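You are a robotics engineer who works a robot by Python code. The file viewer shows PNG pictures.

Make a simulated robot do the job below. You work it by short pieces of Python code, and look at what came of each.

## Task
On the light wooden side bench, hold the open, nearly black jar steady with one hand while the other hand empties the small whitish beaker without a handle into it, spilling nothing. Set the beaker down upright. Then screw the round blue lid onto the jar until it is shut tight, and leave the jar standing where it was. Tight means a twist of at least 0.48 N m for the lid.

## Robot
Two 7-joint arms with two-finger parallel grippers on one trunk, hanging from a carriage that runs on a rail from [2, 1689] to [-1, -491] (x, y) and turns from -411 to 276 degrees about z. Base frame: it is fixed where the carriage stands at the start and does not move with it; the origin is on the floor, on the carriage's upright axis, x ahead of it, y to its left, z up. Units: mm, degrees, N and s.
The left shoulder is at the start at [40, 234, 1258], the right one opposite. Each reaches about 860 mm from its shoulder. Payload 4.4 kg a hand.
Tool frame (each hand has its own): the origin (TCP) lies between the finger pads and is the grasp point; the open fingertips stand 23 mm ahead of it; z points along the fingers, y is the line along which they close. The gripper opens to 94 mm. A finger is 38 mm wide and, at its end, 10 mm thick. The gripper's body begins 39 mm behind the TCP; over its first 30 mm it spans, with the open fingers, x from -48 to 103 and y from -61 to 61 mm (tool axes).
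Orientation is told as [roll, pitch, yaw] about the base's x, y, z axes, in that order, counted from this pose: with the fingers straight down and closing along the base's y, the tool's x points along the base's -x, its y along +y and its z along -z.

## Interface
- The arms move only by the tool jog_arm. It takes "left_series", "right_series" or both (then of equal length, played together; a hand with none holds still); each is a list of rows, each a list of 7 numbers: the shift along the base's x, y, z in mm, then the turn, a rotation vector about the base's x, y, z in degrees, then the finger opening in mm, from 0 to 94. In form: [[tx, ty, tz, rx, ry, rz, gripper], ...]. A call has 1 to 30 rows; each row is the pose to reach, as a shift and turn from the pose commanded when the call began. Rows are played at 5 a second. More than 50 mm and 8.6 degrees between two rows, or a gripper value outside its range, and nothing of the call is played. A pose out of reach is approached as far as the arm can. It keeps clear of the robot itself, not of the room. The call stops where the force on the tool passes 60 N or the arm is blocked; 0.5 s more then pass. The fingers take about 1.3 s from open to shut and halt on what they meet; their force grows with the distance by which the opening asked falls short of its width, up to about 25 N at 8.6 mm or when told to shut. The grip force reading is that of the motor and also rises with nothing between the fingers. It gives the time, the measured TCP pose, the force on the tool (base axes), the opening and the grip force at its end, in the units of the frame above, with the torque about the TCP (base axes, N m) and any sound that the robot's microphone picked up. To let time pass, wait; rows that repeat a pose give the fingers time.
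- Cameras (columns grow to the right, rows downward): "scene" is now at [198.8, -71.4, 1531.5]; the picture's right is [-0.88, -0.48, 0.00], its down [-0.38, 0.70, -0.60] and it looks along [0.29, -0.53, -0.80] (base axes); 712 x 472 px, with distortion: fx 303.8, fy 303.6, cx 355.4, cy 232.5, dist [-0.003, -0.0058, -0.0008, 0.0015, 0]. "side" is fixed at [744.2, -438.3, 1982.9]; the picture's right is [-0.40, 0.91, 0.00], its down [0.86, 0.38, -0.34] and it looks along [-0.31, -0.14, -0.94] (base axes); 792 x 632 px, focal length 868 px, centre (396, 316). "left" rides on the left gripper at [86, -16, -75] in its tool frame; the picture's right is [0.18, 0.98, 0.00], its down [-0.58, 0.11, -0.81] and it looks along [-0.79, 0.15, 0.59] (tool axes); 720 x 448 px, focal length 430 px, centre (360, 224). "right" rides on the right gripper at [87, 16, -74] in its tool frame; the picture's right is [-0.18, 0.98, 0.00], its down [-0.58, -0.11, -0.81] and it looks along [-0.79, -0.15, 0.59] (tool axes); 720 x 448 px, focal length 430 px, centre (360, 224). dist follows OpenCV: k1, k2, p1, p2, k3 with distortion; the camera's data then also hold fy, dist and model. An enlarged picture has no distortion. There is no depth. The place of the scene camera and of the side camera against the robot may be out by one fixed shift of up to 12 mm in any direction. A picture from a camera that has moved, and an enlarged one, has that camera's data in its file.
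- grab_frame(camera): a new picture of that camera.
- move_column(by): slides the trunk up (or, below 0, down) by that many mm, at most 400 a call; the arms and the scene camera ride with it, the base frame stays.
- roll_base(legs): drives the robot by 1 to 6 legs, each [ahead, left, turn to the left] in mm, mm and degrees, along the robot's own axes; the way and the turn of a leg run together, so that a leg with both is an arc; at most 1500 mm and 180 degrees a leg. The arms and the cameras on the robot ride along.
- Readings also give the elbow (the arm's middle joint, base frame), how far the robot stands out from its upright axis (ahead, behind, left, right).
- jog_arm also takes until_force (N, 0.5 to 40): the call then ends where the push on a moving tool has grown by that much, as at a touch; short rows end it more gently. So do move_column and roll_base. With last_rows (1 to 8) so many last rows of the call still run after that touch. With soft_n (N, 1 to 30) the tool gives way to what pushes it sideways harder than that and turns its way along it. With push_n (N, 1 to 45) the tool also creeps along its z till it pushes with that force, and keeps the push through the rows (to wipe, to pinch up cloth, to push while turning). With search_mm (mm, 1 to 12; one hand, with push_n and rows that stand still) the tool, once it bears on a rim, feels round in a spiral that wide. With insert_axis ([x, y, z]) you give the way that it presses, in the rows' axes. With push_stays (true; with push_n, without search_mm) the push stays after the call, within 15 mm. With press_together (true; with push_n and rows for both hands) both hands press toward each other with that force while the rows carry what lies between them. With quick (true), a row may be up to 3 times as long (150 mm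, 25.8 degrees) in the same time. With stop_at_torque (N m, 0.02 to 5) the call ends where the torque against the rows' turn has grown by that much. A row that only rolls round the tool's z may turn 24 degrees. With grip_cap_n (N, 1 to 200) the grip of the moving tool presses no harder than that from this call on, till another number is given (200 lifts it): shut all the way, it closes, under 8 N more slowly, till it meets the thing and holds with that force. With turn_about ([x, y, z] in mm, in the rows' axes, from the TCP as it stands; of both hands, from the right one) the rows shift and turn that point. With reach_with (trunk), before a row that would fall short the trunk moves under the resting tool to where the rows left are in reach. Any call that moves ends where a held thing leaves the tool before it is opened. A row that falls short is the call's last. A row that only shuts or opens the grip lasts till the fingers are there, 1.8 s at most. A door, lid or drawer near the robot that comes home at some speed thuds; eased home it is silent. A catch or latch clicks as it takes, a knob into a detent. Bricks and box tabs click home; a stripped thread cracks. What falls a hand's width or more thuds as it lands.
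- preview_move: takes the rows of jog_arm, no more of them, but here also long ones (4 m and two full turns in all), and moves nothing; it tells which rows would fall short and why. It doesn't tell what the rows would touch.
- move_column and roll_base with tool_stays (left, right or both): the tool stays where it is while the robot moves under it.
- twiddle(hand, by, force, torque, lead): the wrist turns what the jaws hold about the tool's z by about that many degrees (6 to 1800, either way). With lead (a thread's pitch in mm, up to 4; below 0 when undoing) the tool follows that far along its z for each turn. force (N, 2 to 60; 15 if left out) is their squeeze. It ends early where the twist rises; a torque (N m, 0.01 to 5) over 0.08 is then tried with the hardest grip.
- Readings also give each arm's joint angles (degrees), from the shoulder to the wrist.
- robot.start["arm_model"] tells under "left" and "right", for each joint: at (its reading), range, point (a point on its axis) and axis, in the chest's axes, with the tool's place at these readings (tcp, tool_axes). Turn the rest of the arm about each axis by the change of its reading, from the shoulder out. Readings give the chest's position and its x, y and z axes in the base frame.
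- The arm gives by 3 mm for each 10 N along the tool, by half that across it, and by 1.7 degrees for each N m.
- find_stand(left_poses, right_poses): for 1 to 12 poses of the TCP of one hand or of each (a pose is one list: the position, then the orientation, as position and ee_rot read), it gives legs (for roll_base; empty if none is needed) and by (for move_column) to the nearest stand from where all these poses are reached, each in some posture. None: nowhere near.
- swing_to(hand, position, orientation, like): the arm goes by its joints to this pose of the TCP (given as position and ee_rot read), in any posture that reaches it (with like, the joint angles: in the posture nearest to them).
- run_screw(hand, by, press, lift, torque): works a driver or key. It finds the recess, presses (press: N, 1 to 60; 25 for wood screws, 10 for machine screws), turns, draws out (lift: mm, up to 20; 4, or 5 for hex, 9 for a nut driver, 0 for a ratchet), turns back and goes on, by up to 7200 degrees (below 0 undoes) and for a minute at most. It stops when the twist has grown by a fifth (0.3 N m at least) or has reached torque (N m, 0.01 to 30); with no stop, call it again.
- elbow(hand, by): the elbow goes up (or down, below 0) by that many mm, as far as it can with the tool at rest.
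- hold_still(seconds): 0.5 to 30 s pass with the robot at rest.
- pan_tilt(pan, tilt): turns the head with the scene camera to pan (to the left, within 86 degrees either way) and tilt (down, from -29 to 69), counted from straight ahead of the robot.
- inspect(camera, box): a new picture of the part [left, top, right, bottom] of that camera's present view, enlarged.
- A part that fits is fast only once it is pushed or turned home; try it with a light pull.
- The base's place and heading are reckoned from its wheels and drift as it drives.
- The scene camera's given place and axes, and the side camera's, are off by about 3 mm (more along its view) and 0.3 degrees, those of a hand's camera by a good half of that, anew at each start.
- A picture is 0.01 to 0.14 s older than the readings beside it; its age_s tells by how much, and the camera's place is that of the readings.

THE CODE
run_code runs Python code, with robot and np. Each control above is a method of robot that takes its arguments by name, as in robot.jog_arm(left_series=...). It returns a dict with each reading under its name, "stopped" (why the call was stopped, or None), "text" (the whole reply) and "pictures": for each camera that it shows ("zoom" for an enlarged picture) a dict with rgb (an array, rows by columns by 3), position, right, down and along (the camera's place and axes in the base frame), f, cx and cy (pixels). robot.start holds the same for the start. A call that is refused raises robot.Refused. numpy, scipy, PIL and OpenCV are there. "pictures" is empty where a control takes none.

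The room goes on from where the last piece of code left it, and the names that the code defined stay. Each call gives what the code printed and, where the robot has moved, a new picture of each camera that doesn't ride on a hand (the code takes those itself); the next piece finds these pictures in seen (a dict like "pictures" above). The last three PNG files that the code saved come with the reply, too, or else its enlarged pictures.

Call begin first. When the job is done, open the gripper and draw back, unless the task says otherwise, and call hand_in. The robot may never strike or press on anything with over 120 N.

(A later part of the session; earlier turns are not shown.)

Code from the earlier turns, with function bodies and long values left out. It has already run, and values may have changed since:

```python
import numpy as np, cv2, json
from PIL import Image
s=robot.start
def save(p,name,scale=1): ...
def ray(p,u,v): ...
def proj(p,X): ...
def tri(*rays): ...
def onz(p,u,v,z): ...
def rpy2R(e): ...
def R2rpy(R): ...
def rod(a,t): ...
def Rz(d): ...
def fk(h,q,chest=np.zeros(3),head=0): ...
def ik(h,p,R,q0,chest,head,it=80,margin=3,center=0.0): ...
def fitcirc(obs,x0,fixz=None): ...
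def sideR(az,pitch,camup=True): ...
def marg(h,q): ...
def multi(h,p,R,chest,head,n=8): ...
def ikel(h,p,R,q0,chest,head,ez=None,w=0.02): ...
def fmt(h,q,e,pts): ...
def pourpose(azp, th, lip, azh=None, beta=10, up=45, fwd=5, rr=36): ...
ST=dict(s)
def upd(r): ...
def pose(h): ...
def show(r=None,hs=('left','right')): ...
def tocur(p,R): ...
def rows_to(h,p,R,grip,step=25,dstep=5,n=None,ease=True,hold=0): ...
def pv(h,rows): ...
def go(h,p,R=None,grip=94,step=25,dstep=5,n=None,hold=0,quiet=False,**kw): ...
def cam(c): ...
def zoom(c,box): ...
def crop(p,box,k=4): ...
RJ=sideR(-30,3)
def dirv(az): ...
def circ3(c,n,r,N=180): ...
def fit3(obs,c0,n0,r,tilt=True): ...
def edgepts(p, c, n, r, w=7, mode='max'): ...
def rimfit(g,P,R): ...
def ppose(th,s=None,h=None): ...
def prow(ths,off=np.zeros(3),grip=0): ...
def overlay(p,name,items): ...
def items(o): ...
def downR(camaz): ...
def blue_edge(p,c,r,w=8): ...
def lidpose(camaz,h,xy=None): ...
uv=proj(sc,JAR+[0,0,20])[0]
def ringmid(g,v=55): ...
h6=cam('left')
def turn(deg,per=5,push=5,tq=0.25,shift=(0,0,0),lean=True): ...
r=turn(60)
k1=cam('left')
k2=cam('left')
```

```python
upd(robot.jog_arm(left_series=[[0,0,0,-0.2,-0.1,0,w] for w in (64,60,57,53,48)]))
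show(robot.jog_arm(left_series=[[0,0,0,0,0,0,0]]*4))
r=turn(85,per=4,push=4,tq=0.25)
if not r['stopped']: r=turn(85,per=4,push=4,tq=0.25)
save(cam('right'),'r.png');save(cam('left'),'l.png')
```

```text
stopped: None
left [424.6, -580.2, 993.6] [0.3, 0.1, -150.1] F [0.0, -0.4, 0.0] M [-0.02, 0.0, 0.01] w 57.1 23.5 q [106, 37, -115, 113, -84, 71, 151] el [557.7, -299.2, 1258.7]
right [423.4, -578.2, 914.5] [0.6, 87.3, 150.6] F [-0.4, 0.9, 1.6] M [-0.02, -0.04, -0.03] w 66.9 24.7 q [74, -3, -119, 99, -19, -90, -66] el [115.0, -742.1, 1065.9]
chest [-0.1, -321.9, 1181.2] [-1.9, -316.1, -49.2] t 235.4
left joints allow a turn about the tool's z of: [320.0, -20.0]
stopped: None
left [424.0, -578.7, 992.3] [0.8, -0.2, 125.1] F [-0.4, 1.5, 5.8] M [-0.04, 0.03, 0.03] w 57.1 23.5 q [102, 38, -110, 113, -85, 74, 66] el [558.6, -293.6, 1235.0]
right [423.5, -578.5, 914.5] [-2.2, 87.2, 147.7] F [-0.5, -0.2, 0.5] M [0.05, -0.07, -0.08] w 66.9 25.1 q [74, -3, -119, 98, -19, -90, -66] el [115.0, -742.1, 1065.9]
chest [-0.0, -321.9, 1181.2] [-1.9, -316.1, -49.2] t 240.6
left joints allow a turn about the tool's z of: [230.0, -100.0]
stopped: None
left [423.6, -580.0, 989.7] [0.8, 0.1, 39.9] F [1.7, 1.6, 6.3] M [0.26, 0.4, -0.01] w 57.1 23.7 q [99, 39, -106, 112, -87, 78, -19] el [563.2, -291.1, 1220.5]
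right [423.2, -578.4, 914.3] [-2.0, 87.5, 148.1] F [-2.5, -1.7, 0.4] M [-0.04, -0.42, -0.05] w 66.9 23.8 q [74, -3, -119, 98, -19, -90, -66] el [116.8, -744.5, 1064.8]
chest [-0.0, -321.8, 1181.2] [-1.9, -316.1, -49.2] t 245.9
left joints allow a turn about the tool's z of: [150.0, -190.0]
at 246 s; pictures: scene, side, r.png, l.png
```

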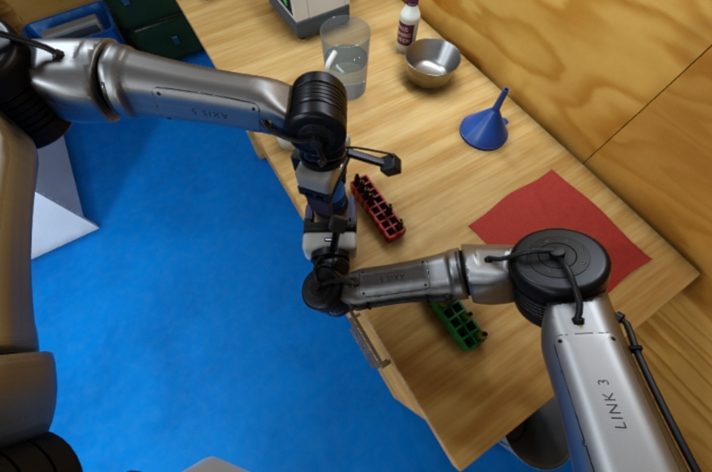

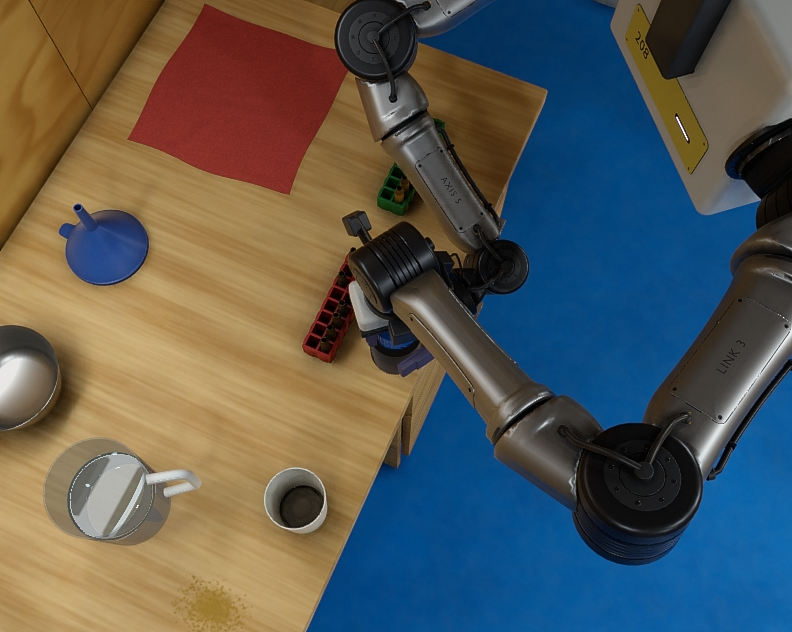

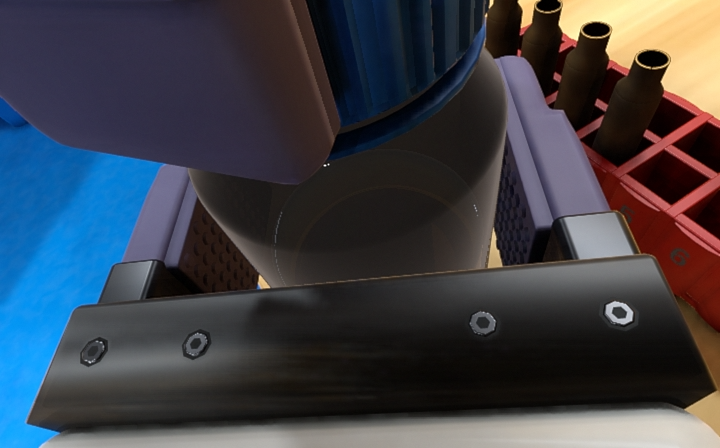

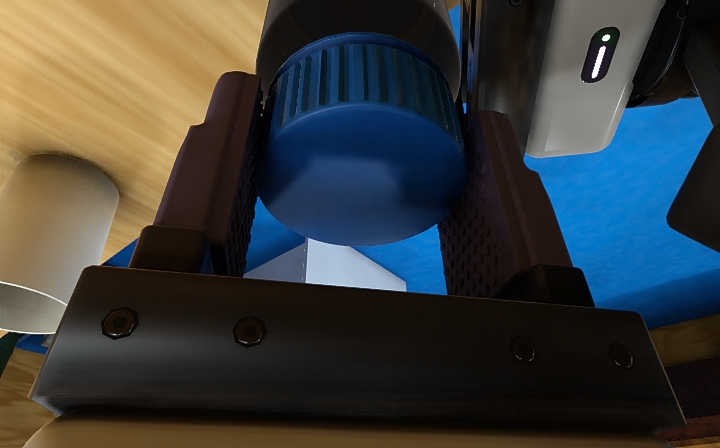

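```python
show(robot.jog_arm(left_series=[[0,0,0,0,0,0,w] for w in (52,58,64,70,70,70)]))
gR=cam('right');save(gR,'a.png')
go('left',[424.6,-580.2,991],downR(-60),grip=70,n=15,quiet=True)
go('left',[424.6,-580.2,991],downR(20),grip=70,n=15,hold=1)
k3=cam('left');save(crop(k3,[220,0,500,260],3),'b.png')
upd(robot.jog_arm(left_series=[[0,0,0,0,0,0,w] for w in (64,60,57,53,48)]))
show(robot.jog_arm(left_series=[[0,0,0,0,0,0,0]]*4))
r=turn(75,per=3,push=4,tq=0.25)
save(cam('right'),'r.png')
```

```text
stopped: None
left [423.7, -580.2, 989.9] [0.8, 0.2, 39.9] F [-0.1, 0.5, -0.6] M [0.0, 0.02, 0.0] w 70.1 0.0 q [99, 39, -106, 112, -87, 78, -19] el [563.4, -291.6, 1221.8]
right [423.4, -578.3, 914.4] [1.0, 87.2, 150.9] F [0.2, 0.0, 0.3] M [0.0, -0.04, 0.01] w 66.9 24.1 q [74, -3, -119, 99, -19, -90, -66] el [116.7, -741.3, 1065.0]
chest [-0.1, -321.9, 1181.2] [-1.9, -316.1, -49.2] t 248.5
left joints allow a turn about the tool's z of: [150.0, -190.0]
stopped: None
left [424.7, -579.1, 992.4] [-0.1, 0.0, -159.9] F [1.5, 0.6, 0.2] M [0.01, -0.02, 0.01] w 70.1 0.1 q [101, 38, -108, 112, -87, 76, 142] el [561.6, -292.9, 1230.4]
chest [-1.3, -321.1, 1183.1] [-1.9, -316.1, -49.2] t 255.2
left joints allow a turn about the tool's z of: [310.0, -30.0]
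stopped: None
left [424.6, -578.7, 992.3] [-0.1, 0.0, -159.8] F [-0.2, 0.3, -0.8] M [-0.01, -0.02, 0.01] w 56.7 23.5 q [101, 38, -108, 113, -87, 76, 142] el [561.6, -292.9, 1230.4]
right [423.3, -578.3, 914.4] [0.3, 87.2, 150.5] F [-0.8, -0.9, 0.2] M [0.01, -0.03, 0.0] w 66.9 24.5 q [74, -3, -119, 98, -19, -90, -66] el [115.8, -740.3, 1063.4]
chest [-1.3, -321.1, 1183.1] [-1.9, -316.1, -49.2] t 257.5
left joints allow a turn about the tool's z of: [310.0, -30.0]
stopped: stopped in row 8 (left hand): the torque grew by the amount asked; the commanded pose is now the measured one
left [424.7, -578.7, 992.1] [-0.1, 0.0, -178.7] F [0.1, -0.3, -0.2] M [0.0, -0.02, -0.21] w 56.7 23.9 q [100, 39, -107, 113, -87, 77, 123] el [564.1, -293.0, 1225.9]
right [423.5, -578.3, 914.4] [-1.0, 87.2, 149.0] F [0.2, -1.1, -0.4] M [-0.02, -0.01, 0.19] w 66.9 24.4 q [74, -3, -119, 98, -19, -90, -66] el [114.8, -742.6, 1064.2]
chest [-1.2, -321.1, 1183.0] [-1.9, -316.1, -49.2] t 259.6
left joints allow a turn about the tool's z of: [290.0, -50.0] | stopped in row 8 (left hand): the torque grew by the amount asked; the commanded pose is now the measured one
at 260 s; pictures: scene, side, a.png, b.png, r.png
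```

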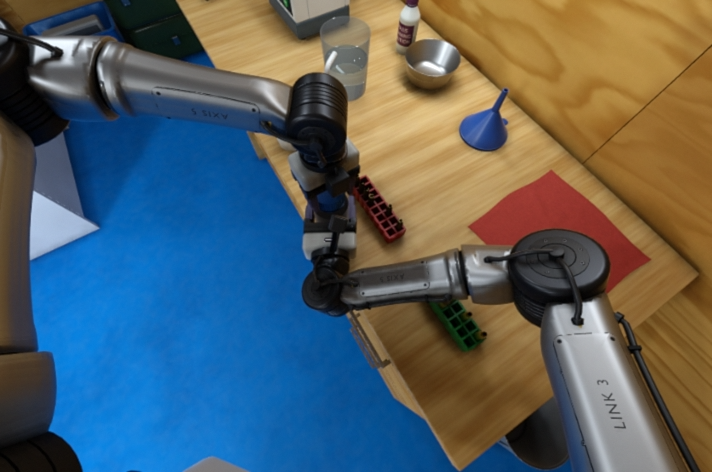

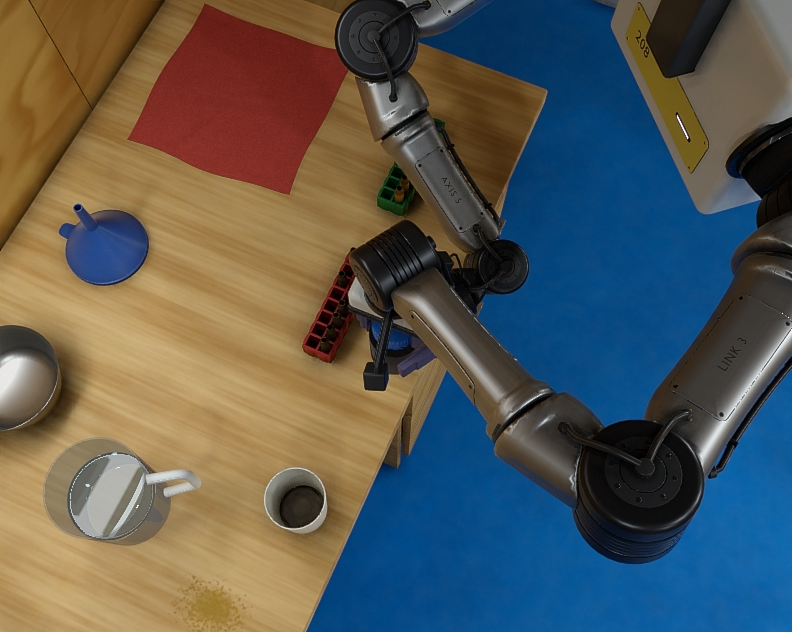

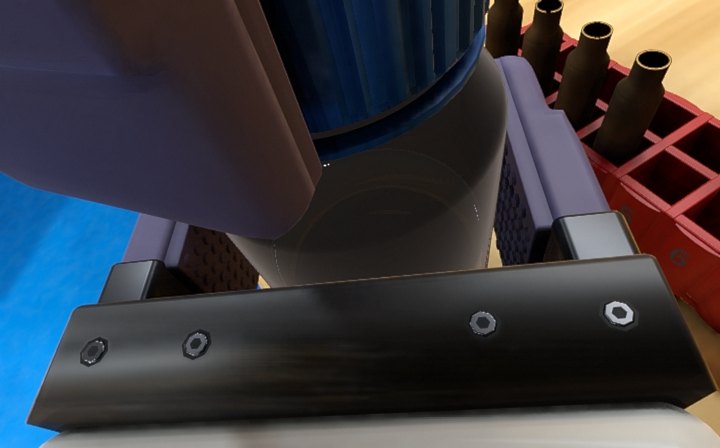

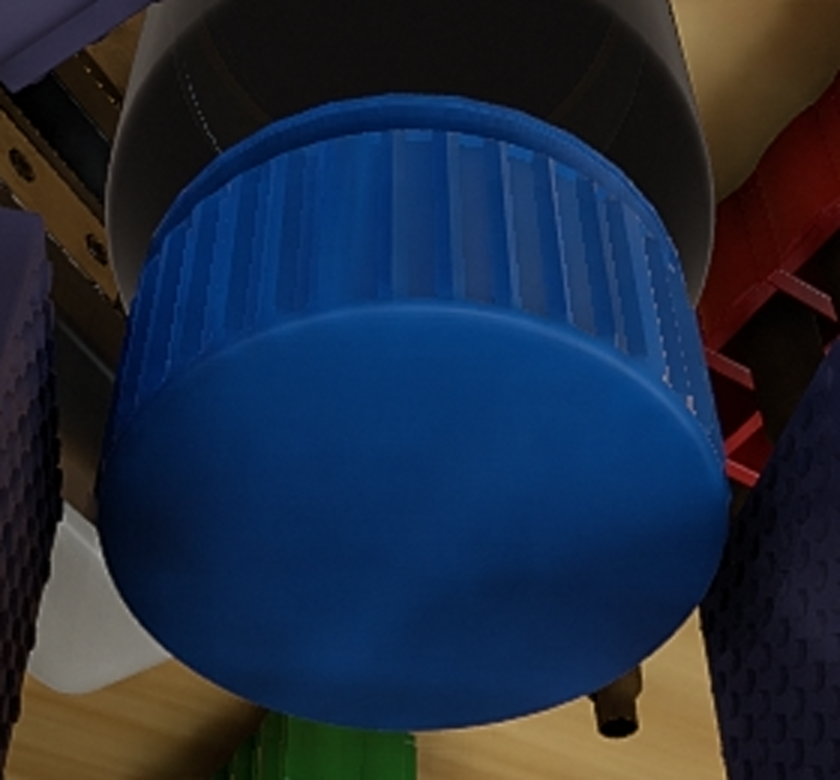

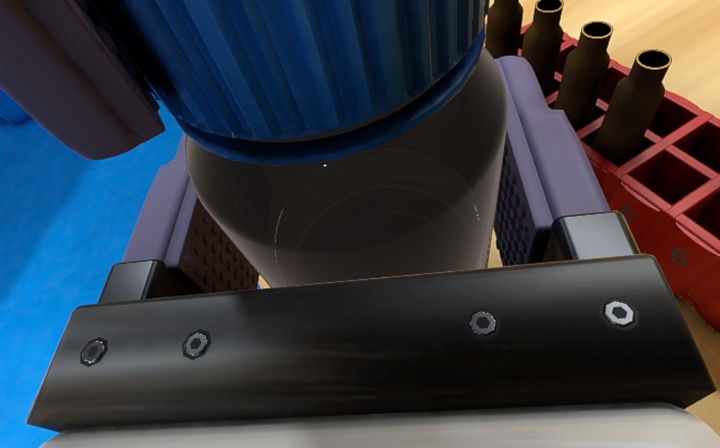

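```python
log=[]
for i in range(14):
    r=robot.jog_arm(left_series=[[0,0,0,0,0,-1.5,0],[0,0,0,0,0,-3,0]]+[[0,0,0,0,0,-3,0]]*3);upd(r)
    tl=-r['left_moment'][2];tr=r['right_moment'][2]
    print(r['left_ee_rot'][2],r['left_moment'],r['right_moment'],r['left_ft_force'],r['left_width'],r['right_width'],r['stopped'],[l for l in r['text'].split('\n') if 'sound' in l or 'hear' in l])
    if (tl+tr)/2>0.60 or r['stopped']: break
show(robot.hold_still(seconds=2))
save(cam('right'),'r.png');save(cam('left'),'l.png')
```

```text
179.3 [-0.02, 0.03, 0.34] [-0.01, 0.01, -0.33] [-0.4, 0.1, 0.5] 56.7 66.9 None []
176.3 [-0.03, -0.01, 0.43] [0.0, -0.05, -0.42] [0.5, -0.5, 1.0] 56.7 66.9 None []
173.5 [0.01, 0.02, 0.53] [0.0, 0.0, -0.51] [0.2, 0.0, 0.1] 56.5 66.9 None []
170.6 [-0.05, -0.04, 0.65] [-0.05, 0.03, -0.62] [-0.1, -1.6, -0.1] 56.5 66.9 None []
167.8 [0.03, -0.01, 0.74] [-0.01, -0.07, -0.73] [0.8, 0.9, -1.8] 56.5 66.9 None []
165.2 [0.0, 0.03, 0.85] [0.0, -0.08, -0.81] [0.0, 0.1, 0.2] 56.5 66.9 None []
162.2 [-0.03, -0.04, 0.9] [-0.04, -0.03, -0.92] [1.4, -0.4, -0.6] 56.5 66.9 None []
159.1 [0.03, 0.01, 0.91] [-0.02, -0.09, -0.9] [0.6, -0.1, 0.3] 56.5 66.9 None []
156.0 [0.01, 0.11, 0.89] [0.08, -0.02, -0.9] [-0.7, 0.4, 0.3] 56.5 67.2 None []
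153.6 [-0.08, 0.07, 1.09] [0.06, 0.06, -1.07] [-0.8, -0.2, -0.4] 56.5 67.2 None []
150.2 [-0.01, 0.05, 0.96] [-0.03, -0.03, -0.99] [0.8, -0.6, -0.5] 56.5 67.2 None []
146.7 [-0.03, 0.13, 0.73] [0.02, -0.07, -0.72] [-0.9, 0.5, -1.2] 56.5 66.8 None []
144.0 [0.07, 0.22, 0.78] [0.0, -0.1, -0.75] [-1.8, 0.4, 0.5] 56.5 66.5 None []
140.5 [0.13, 0.35, 0.49] [0.02, -0.08, -0.49] [-3.1, 1.2, 0.3] 56.5 65.3 None []
stopped: None
left [423.0, -580.1, 992.4] [0.3, -0.8, 140.4] F [-3.3, 2.4, 0.7] M [0.09, 0.27, 0.52] w 56.5 23.8 q [99, 39, -106, 112, -87, 77, 82] el [563.3, -294.0, 1224.6]
right [423.9, -579.7, 912.9] [-2.6, 87.2, 146.2] F [2.9, -2.2, -0.3] M [0.02, -0.05, -0.51] w 65.3 20.1 q [73, -4, -119, 97, -19, -91, -66] el [115.7, -738.8, 1064.8]
chest [-0.3, -322.0, 1184.9] [-1.9, -316.1, -49.2] t 277.3
at 277 s; pictures: scene, side, r.png, l.png
```

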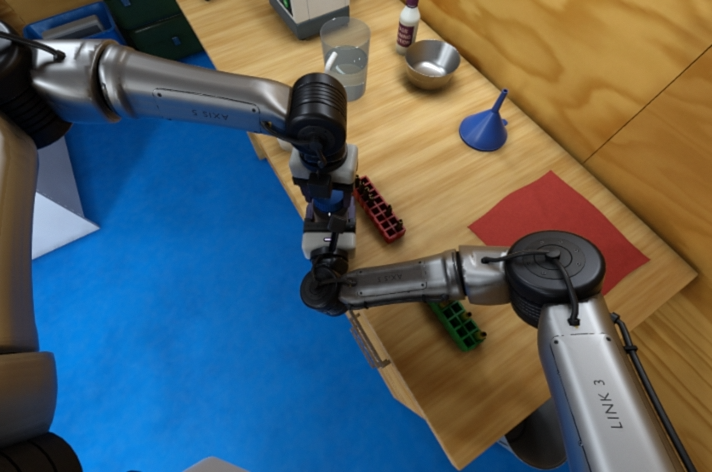

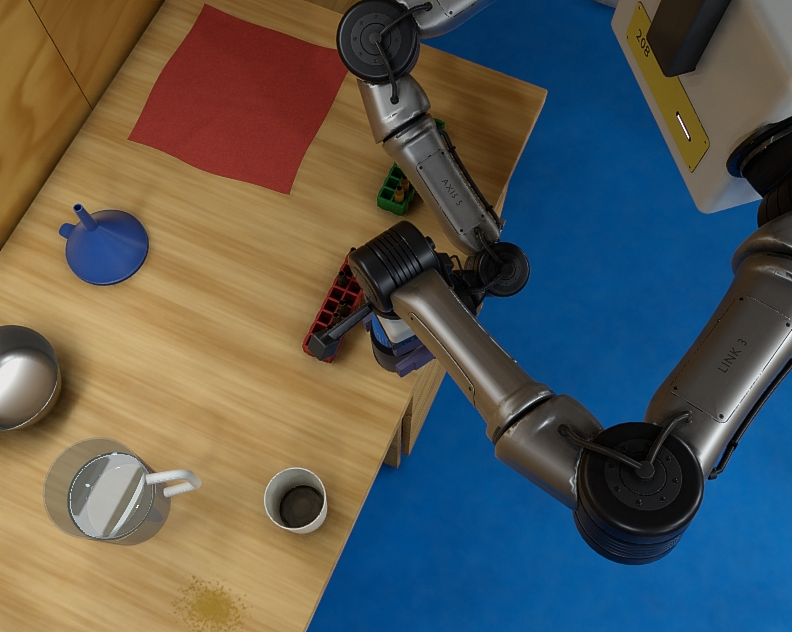

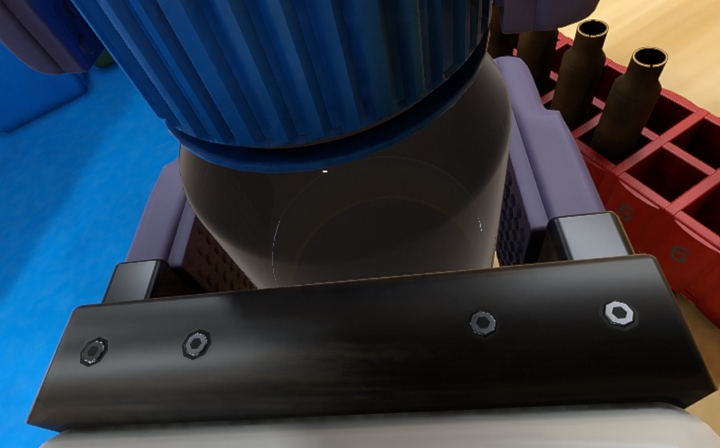

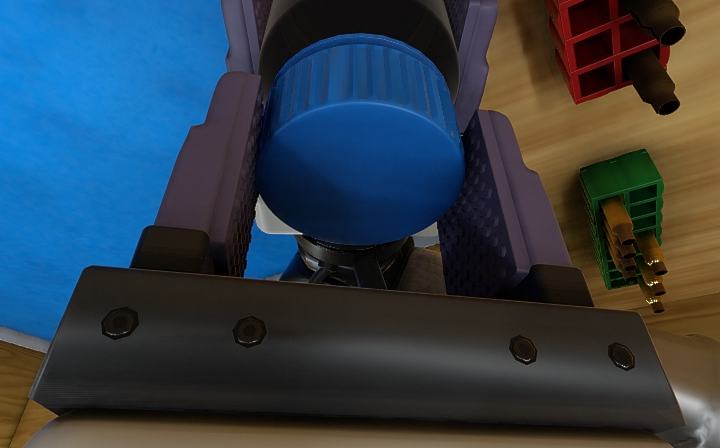

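```python
print([k for k in ST.keys()]);print(r['text'])
show(robot.jog_arm(left_series=[[0,0,0,0,0,0,w] for w in (52,56,60,66,72,72,72)]))
show(robot.jog_arm(right_series=[[0,0,0,0,0,0,w] for w in (60,64,68,72,78,84,84,84)]))
gR2=cam('right');save(gR2,'r.png');save(cam('left'),'l.png')
save(zoom('scene',[uv[0]-60,uv[1]-35,uv[0]+60,uv[1]+45]),'b.png')
```

```text
['stopped', 'text', 'clock', 'left_position', 'left_ee_rot', 'left_ft_force', 'left_moment', 'left_width', 'left_gripper_force', 'left_joint angles', 'left_elbow', 'right_position', 'right_ee_rot', 'right_ft_force', 'right_moment', 'right_width', 'right_gripper_force', 'right_joint angles', 'right_elbow', 'trunk travel left (down, up)', 'robot x, y, heading', 'stands out', 'chest position', 'chest axes', 'head pan, tilt', 'pictures', 'arm_model', "right joints allow a turn about the tool's z of", "left joints allow a turn about the tool's z of", 'left_mean force', 'right_mean force', 'stopped in row 11 (left hand)', 'stopped in row 8 (left hand)', 'stopped in row 5 (left hand)', 'the left tool went since the first touch']
clock: 275.3
left_position: [423.0, -580.1, 992.4]
left_ee_rot: [0.3, -0.8, 140.5]
left_ft_force: [-3.1, 1.2, 0.3]
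left_mean force: [-3.22, 1.64, 0.58]
left_moment: [0.13, 0.35, 0.49]
left_width: 56.5
left_gripper_force: 23.4
left_joint angles: [98.9, 38.8, -106.5, 112.3, -86.8, 77.2, 81.7]
left_elbow: [563.3, -294.0, 1224.6]
right_position: [423.9, -579.7, 912.9]
right_ee_rot: [-2.5, 87.2, 146.2]
right_ft_force: [2.3, -1.8, 0.2]
right_mean force: [2.99, -1.97, 0.25]
right_moment: [0.02, -0.08, -0.49]
right_width: 65.3
right_gripper_force: 20.7
right_joint angles: [73.2, -3.6, -118.7, 97.4, -18.7, -90.9, -66.1]
right_elbow: [115.7, -738.8, 1064.8]
left joints allow a turn about the tool's z of: [250.0, -90.0]
trunk travel left (down, up): [-401.0, 369.0]
robot x, y, heading: [-1.9, -316.1, -49.2]
stands out: [586.0, 94.0, 519.0, 298.0]
chest position: [-0.3, -322.0, 1184.9]
chest axes: [[0.655, -0.7556, -0.0001], [0.7556, 0.655, 0.0], [0.0001, -0.0001, 1.0]]
head pan, tilt: [17.9, 66.0]
stopped: None
left [424.5, -579.7, 991.3] [0.0, 0.2, 139.5] F [-0.6, 0.0, -0.1] M [0.01, 0.02, 0.01] w 72.5 0.0 q [99, 39, -107, 113, -88, 77, 81] el [565.6, -291.4, 1224.8]
right [423.0, -578.6, 913.8] [-1.0, 87.1, 148.6] F [0.8, 0.1, -0.8] M [0.02, 0.0, -0.02] w 65.3 20.4 q [73, -3, -119, 98, -19, -90, -66] el [117.4, -741.1, 1065.6]
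chest [-0.3, -322.0, 1184.9] [-1.9, -316.1, -49.2] t 280.3
left joints allow a turn about the tool's z of: [250.0, -90.0]
stopped: None
left [424.4, -579.7, 991.4] [0.1, 0.2, 139.5] F [-0.7, 0.4, 0.5] M [0.0, -0.02, 0.0] w 72.5 0.1 q [99, 39, -107, 113, -88, 77, 81] el [565.6, -291.4, 1224.8]
right [423.0, -578.7, 913.7] [-1.4, 87.1, 148.3] F [-0.2, -1.2, 0.7] M [0.0, 0.0, 0.0] w 83.5 0.1 q [73, -3, -119, 98, -19, -90, -66] el [116.4, -740.2, 1064.7]
chest [-0.3, -322.0, 1184.9] [-1.9, -316.1, -49.2] t 283.3
right joints allow a turn about the tool's z of: [270.0, -140.0]
at 283 s; pictures: scene, side, r.png, l.png, b.png
```

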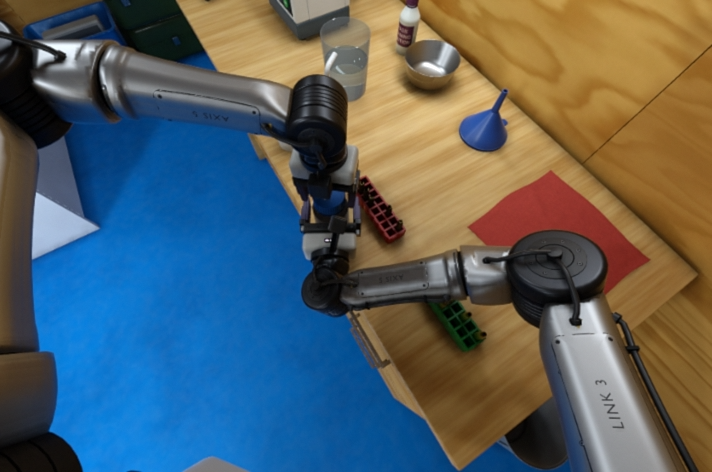

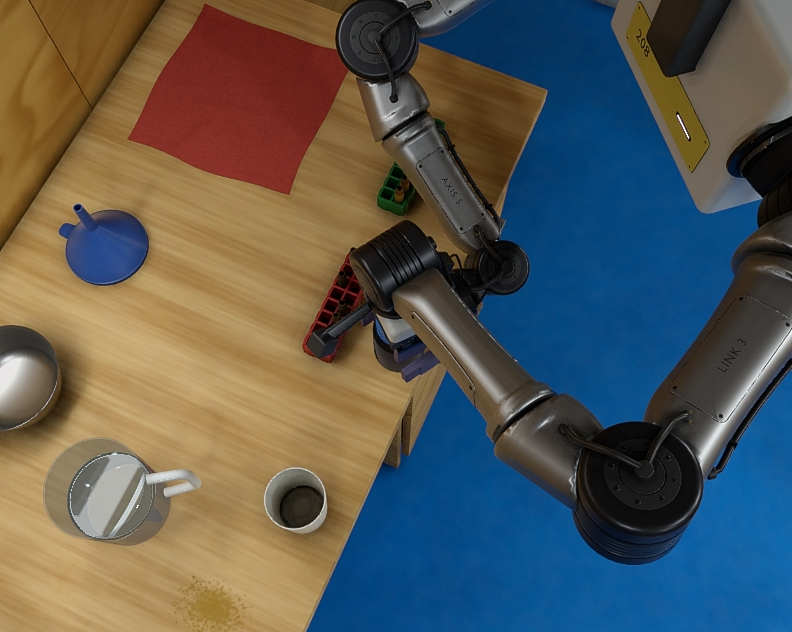

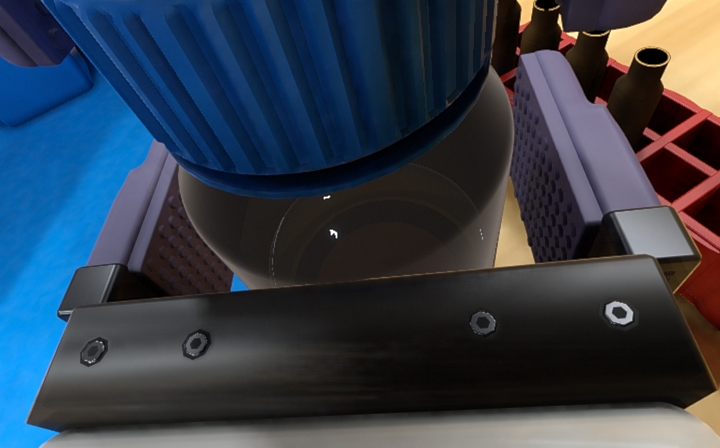

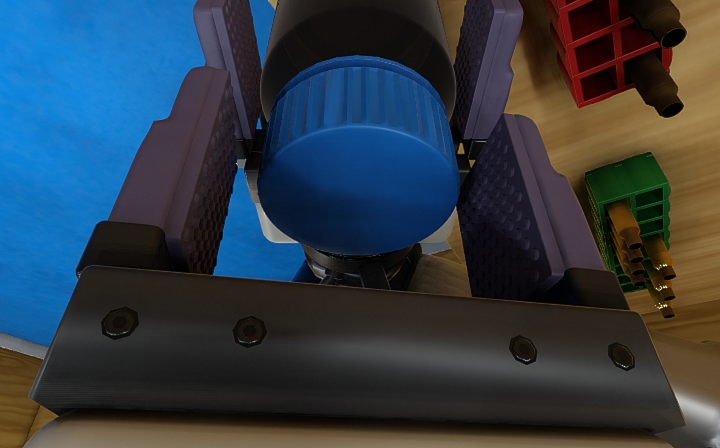

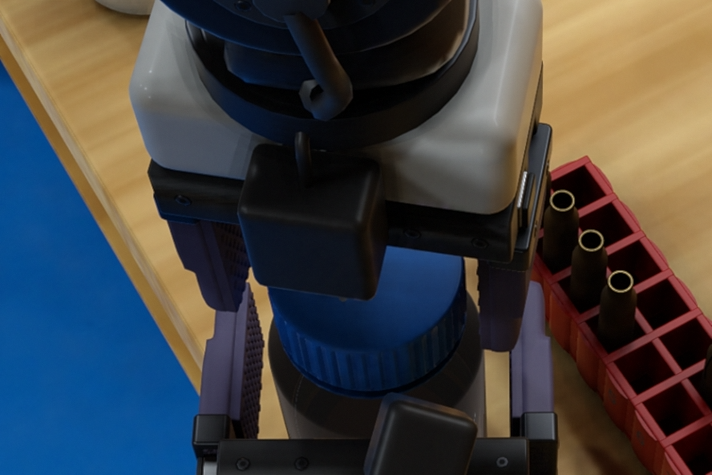

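```python
P,R=pose('left')
go('left',[422,-578,1030],downR(-40),grip=80,n=8,hold=1)
m1=cam('left');Pm1,Rm1=pose('left')
go('left',[422,-578,1030],downR(35),grip=80,n=14,hold=1)
m2=cam('left');Pm2,Rm2=pose('left')
cm1=crop(m1,[240,0,480,200],3);cm2=crop(m2,[240,0,480,200],3)
Image.fromarray(np.hstack([cm1['rgb'],cm2['rgb']])).save('a.png')
zs=zoom('side',[320,250,480,400]);save(zs,'b.png')
```

```text
stopped: None
left [420.4, -579.0, 1030.4] [0.1, -0.4, 139.9] F [0.6, 1.0, 0.4] M [0.02, 0.01, 0.0] w 80.4 0.0 q [102, 39, -104, 113, -84, 80, 81] el [560.6, -287.6, 1244.3]
chest [-0.3, -322.0, 1184.9] [-1.9, -316.1, -49.2] t 285.2
left joints allow a turn about the tool's z of: [250.0, -90.0]
stopped: None
left [422.2, -578.2, 1030.2] [-0.4, 0.2, -145.0] F [-1.1, -1.1, -0.2] M [0.0, 0.0, 0.01] w 80.4 0.1 q [105, 39, -108, 113, -82, 79, 156] el [560.2, -287.9, 1256.3]
chest [-0.6, -320.3, 1183.0] [-1.9, -316.1, -49.2] t 288.3
left joints allow a turn about the tool's z of: [320.0, -30.0]
at 288 s; pictures: scene, side, a.png, b.png
```

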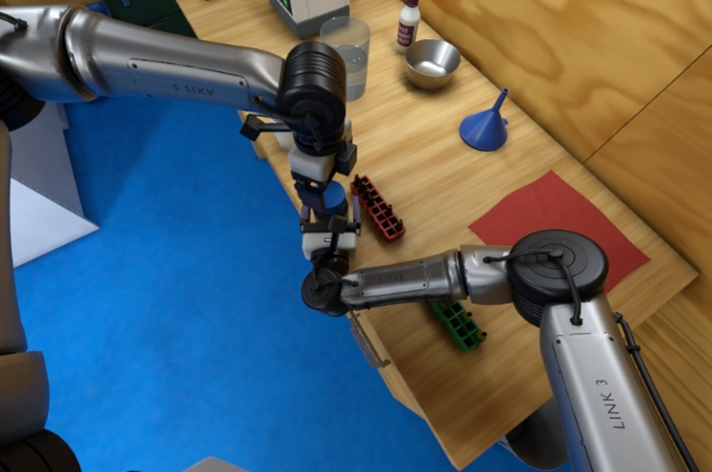

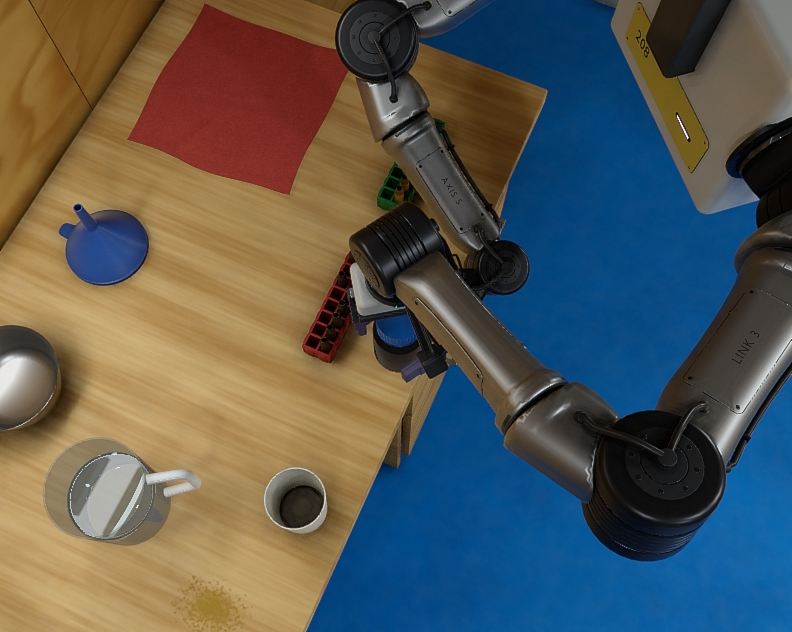

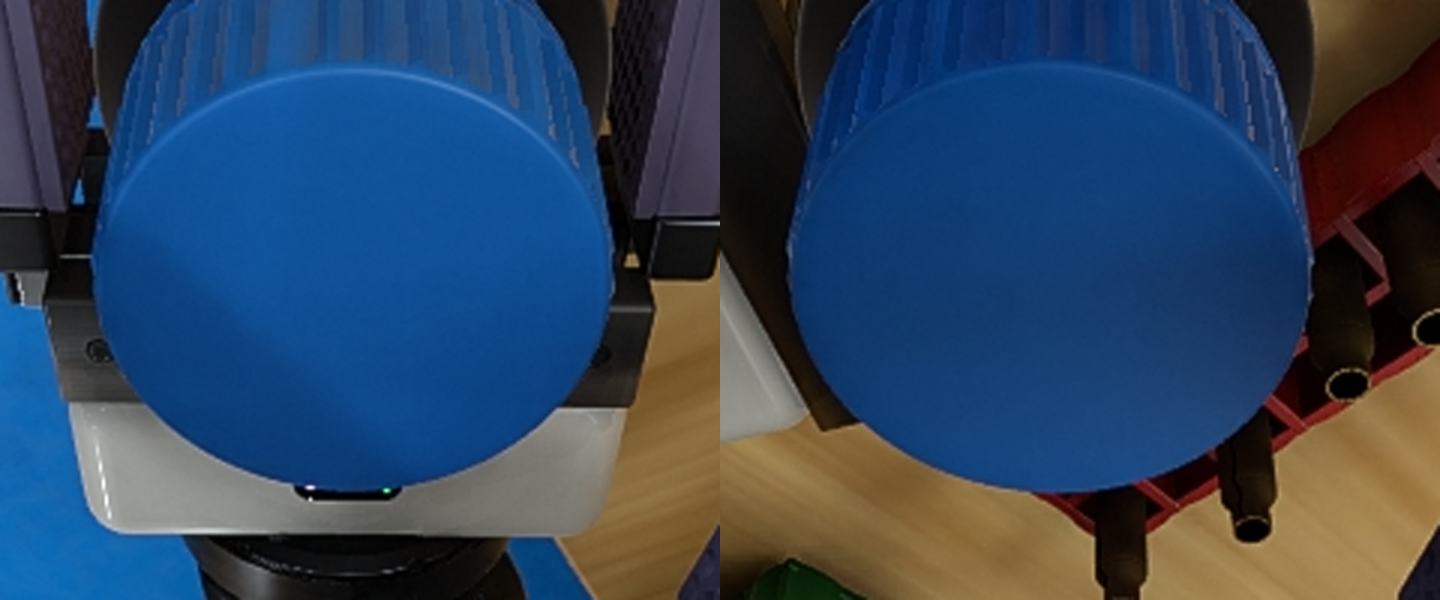

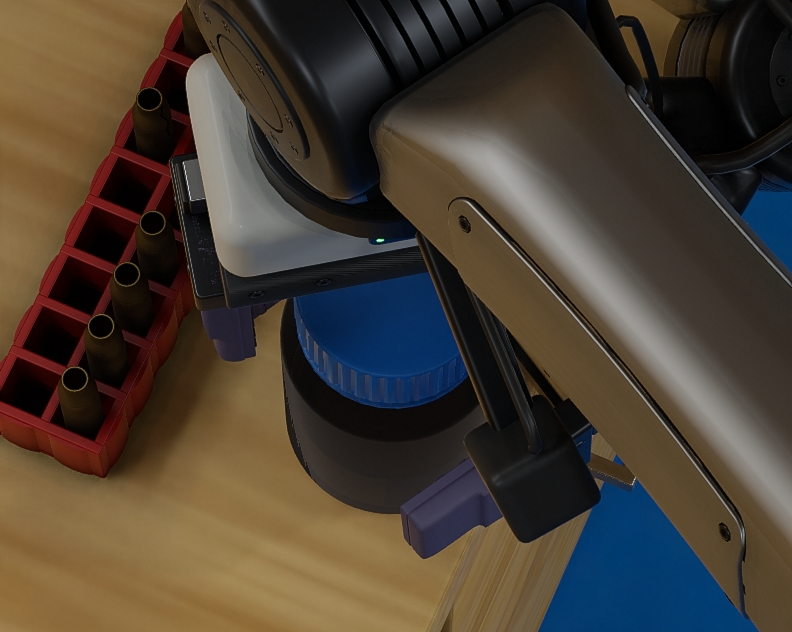

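```python
go('right',[417.6,-576.2,914],RJ,grip=84,n=5,hold=1)
upd(robot.jog_arm(right_series=[[0,0,0,0,0,0,w] for w in (78,73,69,66,63,60)]))
show(robot.jog_arm(right_series=[[0,0,0,0,0,0,0]]*4),('right',))
d=np.array([5.2,-3.0,0])
show(robot.jog_arm(right_series=[[*(d*i/8),0,0,0,0] for i in range(1,9)]+[[*d,0,0,0,0]]*2),('right',))
go('left',[424.6,-580.2,992],downR(35),grip=76,n=10,hold=1,until_force=4)
k4=cam('left');Pk4,_=pose('left')
go('left',[424.6,-580.2,992],downR(-50),grip=76,n=15,hold=1)
k5=cam('left');Pk5,_=pose('left')
Image.fromarray(np.vstack([crop(x,[220,0,500,260],3)['rgb'] for x in (k4,k5)])).save('a.png')
```

```text
stopped: None
right [416.2, -575.2, 914.7] [-1.7, 87.1, 148.4] F [0.2, 0.2, -0.7] M [0.03, -0.03, -0.03] w 83.5 0.1 q [74, -3, -119, 99, -19, -91, -66] el [113.8, -744.0, 1063.0]
chest [-0.6, -320.3, 1183.0] [-1.9, -316.1, -49.2] t 289.6
right joints allow a turn about the tool's z of: [270.0, -140.0]
stopped: None
right [416.2, -575.3, 914.3] [-0.4, 86.8, 149.7] F [0.6, 0.5, 1.0] M [0.01, 0.01, -0.01] w 65.4 24.9 q [74, -3, -119, 100, -19, -91, -66] el [113.8, -744.0, 1063.0]
chest [-0.6, -320.3, 1183.0] [-1.9, -316.1, -49.2] t 293.1
right joints allow a turn about the tool's z of: [270.0, -140.0]
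stopped: None
right [420.3, -580.0, 913.9] [-0.6, 86.7, 149.6] F [0.2, 1.1, 0.3] M [0.01, 0.02, 0.01] w 65.4 24.4 q [74, -3, -119, 99, -19, -90, -66] el [116.2, -743.8, 1065.6]
chest [-0.6, -320.2, 1183.0] [-1.9, -316.1, -49.2] t 295.2
right joints allow a turn about the tool's z of: [270.0, -140.0]
stopped: None
left [427.3, -579.1, 992.5] [0.1, 0.0, -145.0] F [0.1, 0.4, -0.3] M [-0.02, -0.01, 0.0] w 76.4 0.0 q [101, 39, -109, 113, -87, 75, 156] el [562.1, -292.3, 1233.7]
chest [-0.6, -320.3, 1183.0] [-1.9, -316.1, -49.2] t 297.6
left joints allow a turn about the tool's z of: [320.0, -10.0]
stopped: None
left [423.3, -579.5, 991.4] [0.1, -0.1, 130.3] F [0.3, 0.2, 0.5] M [0.0, -0.01, 0.01] w 76.4 0.0 q [100, 39, -108, 113, -87, 77, 72] el [565.6, -292.7, 1227.9]
chest [-0.6, -320.3, 1182.6] [-1.9, -316.1, -49.2] t 300.9
left joints allow a turn about the tool's z of: [240.0, -100.0]
at 301 s; pictures: scene, side, a.png
```

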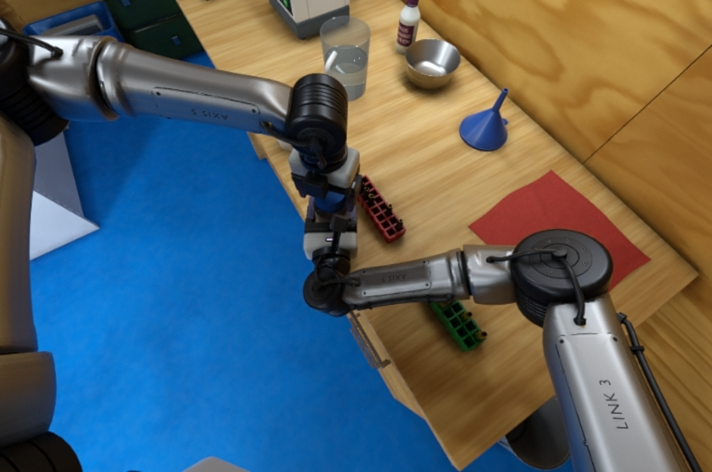

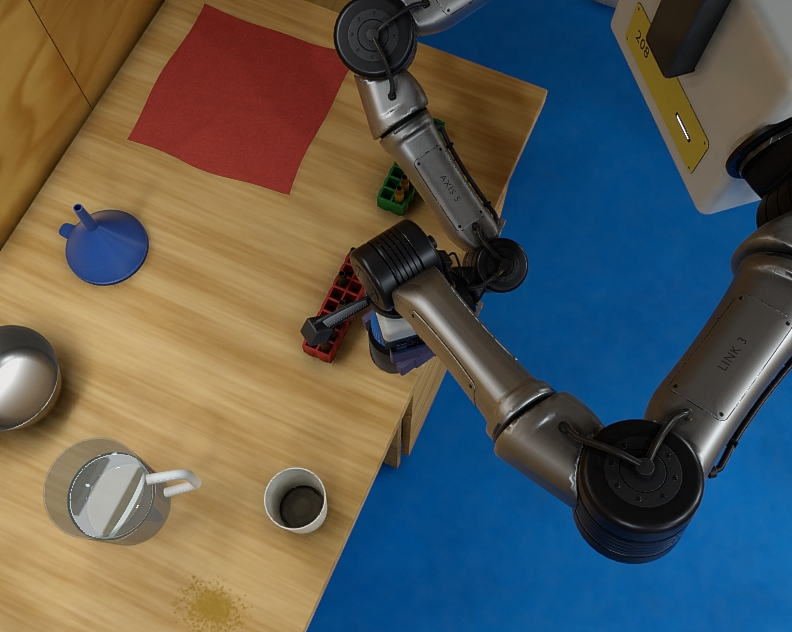

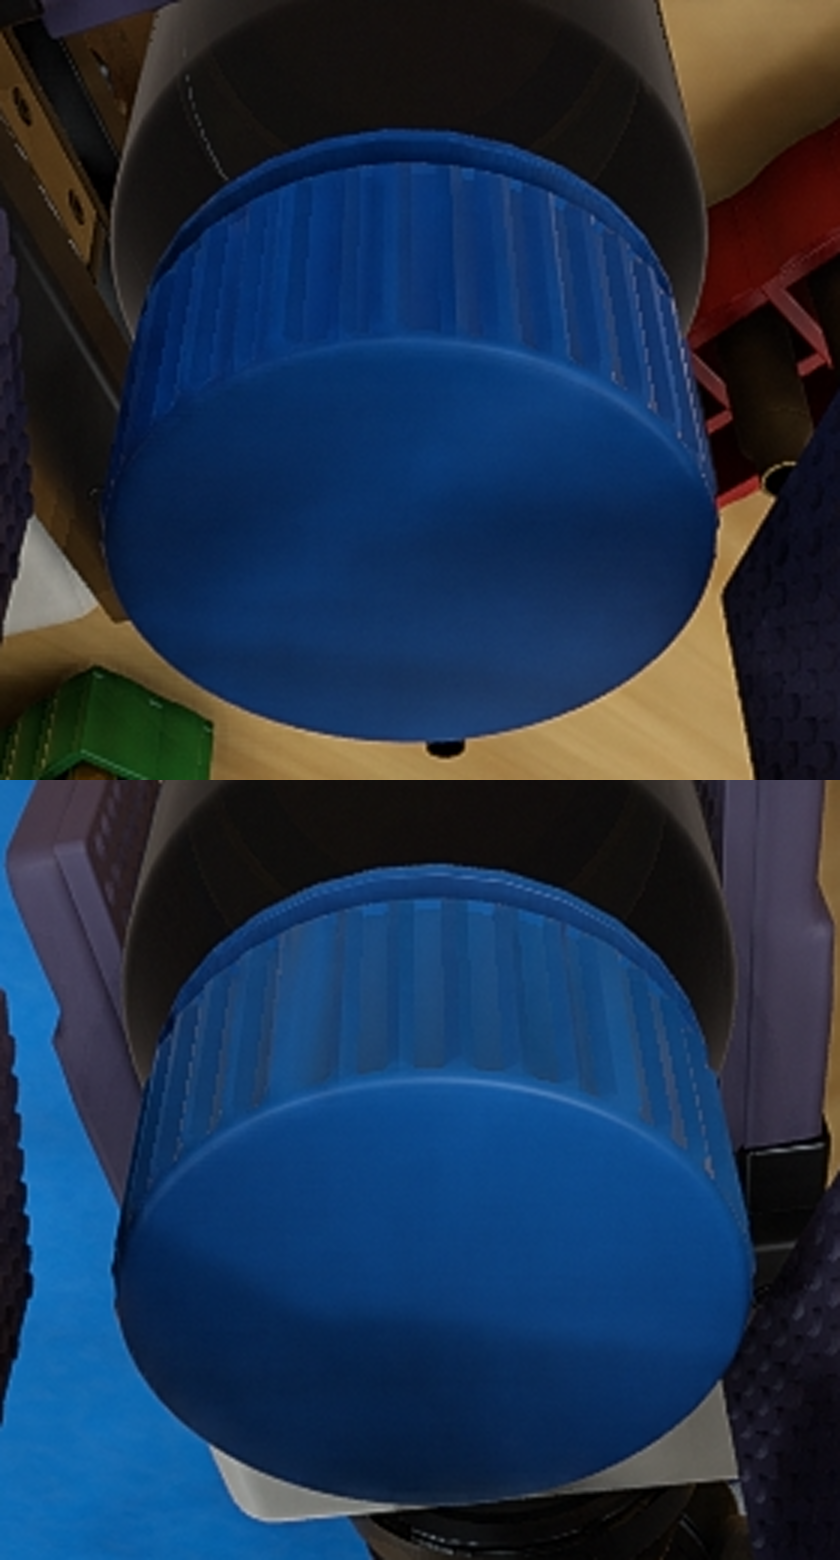

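```python
upd(robot.jog_arm(left_series=[[0.4,-1.5,0,0,0,0,w] for w in (72,68,64,60,57,53,48)]))
show(robot.jog_arm(left_series=[[0,0,0,0,0,0,0]]*4))
q0=cam('right');y0=ST['left_ee_rot'][2]
for i in range(12):
    r=robot.jog_arm(left_series=[[0,0,0,0,0,-0.6,0]]*4);upd(r)
    t=(abs(r['left_moment'][2])+abs(r['right_moment'][2]))/2
    print('cmd',round(0.6*(i+1),1),'turned',round(y0-r['left_ee_rot'][2],1),r['left_moment'][2],r['right_moment'][2],r['right_width'],r['stopped'])
    if t>0.54 or r['stopped']: break
show(robot.hold_still(seconds=3))
q1=cam('right')
Image.fromarray(np.vstack([crop(x,[40,0,540,220],2)['rgb'] for x in (q0,q1)])).save('a.png')
print([k for k in ST if k not in s])
```

```text
stopped: None
left [423.5, -581.7, 992.8] [0.1, -0.3, 130.2] F [-0.2, 0.5, -0.2] M [-0.03, -0.02, -0.04] w 56.6 24.6 q [100, 38, -107, 112, -87, 77, 72] el [561.7, -293.8, 1225.7]
right [420.3, -580.3, 913.9] [-0.7, 86.8, 149.5] F [-0.1, 0.0, -0.7] M [0.01, -0.02, 0.04] w 65.4 24.5 q [74, -3, -119, 99, -19, -90, -66] el [114.6, -742.5, 1065.5]
chest [-0.6, -320.3, 1182.6] [-1.9, -316.1, -49.2] t 304.3
left joints allow a turn about the tool's z of: [240.0, -100.0]
cmd 0.6 turned 0.3 0.13 -0.1 65.4 None
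cmd 1.2 turned 0.7 0.3 -0.28 65.4 None
cmd 1.8 turned 1.0 0.43 -0.43 65.4 None
cmd 2.4 turned 1.2 0.6 -0.58 65.4 None
stopped: None
left [423.7, -581.5, 992.8] [0.0, -0.1, 128.9] F [0.8, 0.3, -0.2] M [0.01, 0.03, 0.68] w 56.6 23.6 q [100, 38, -107, 112, -87, 77, 70] el [561.7, -293.8, 1225.7]
right [420.6, -580.1, 913.9] [-1.2, 86.8, 148.0] F [-1.0, -1.3, 0.5] M [0.0, -0.04, -0.66] w 65.4 24.4 q [74, -3, -118, 98, -18, -91, -66] el [115.9, -739.2, 1061.5]
chest [-0.6, -320.4, 1182.6] [-1.9, -316.1, -49.2] t 310.9
["right joints allow a turn about the tool's z of", "left joints allow a turn about the tool's z of", 'left_mean force', 'right_mean force', 'stopped in row 11 (left hand)', 'stopped in row 8 (left hand)', 'stopped in row 5 (left hand)', 'the left tool went since the first touch']
at 311 s; pictures: scene, side, a.png
```

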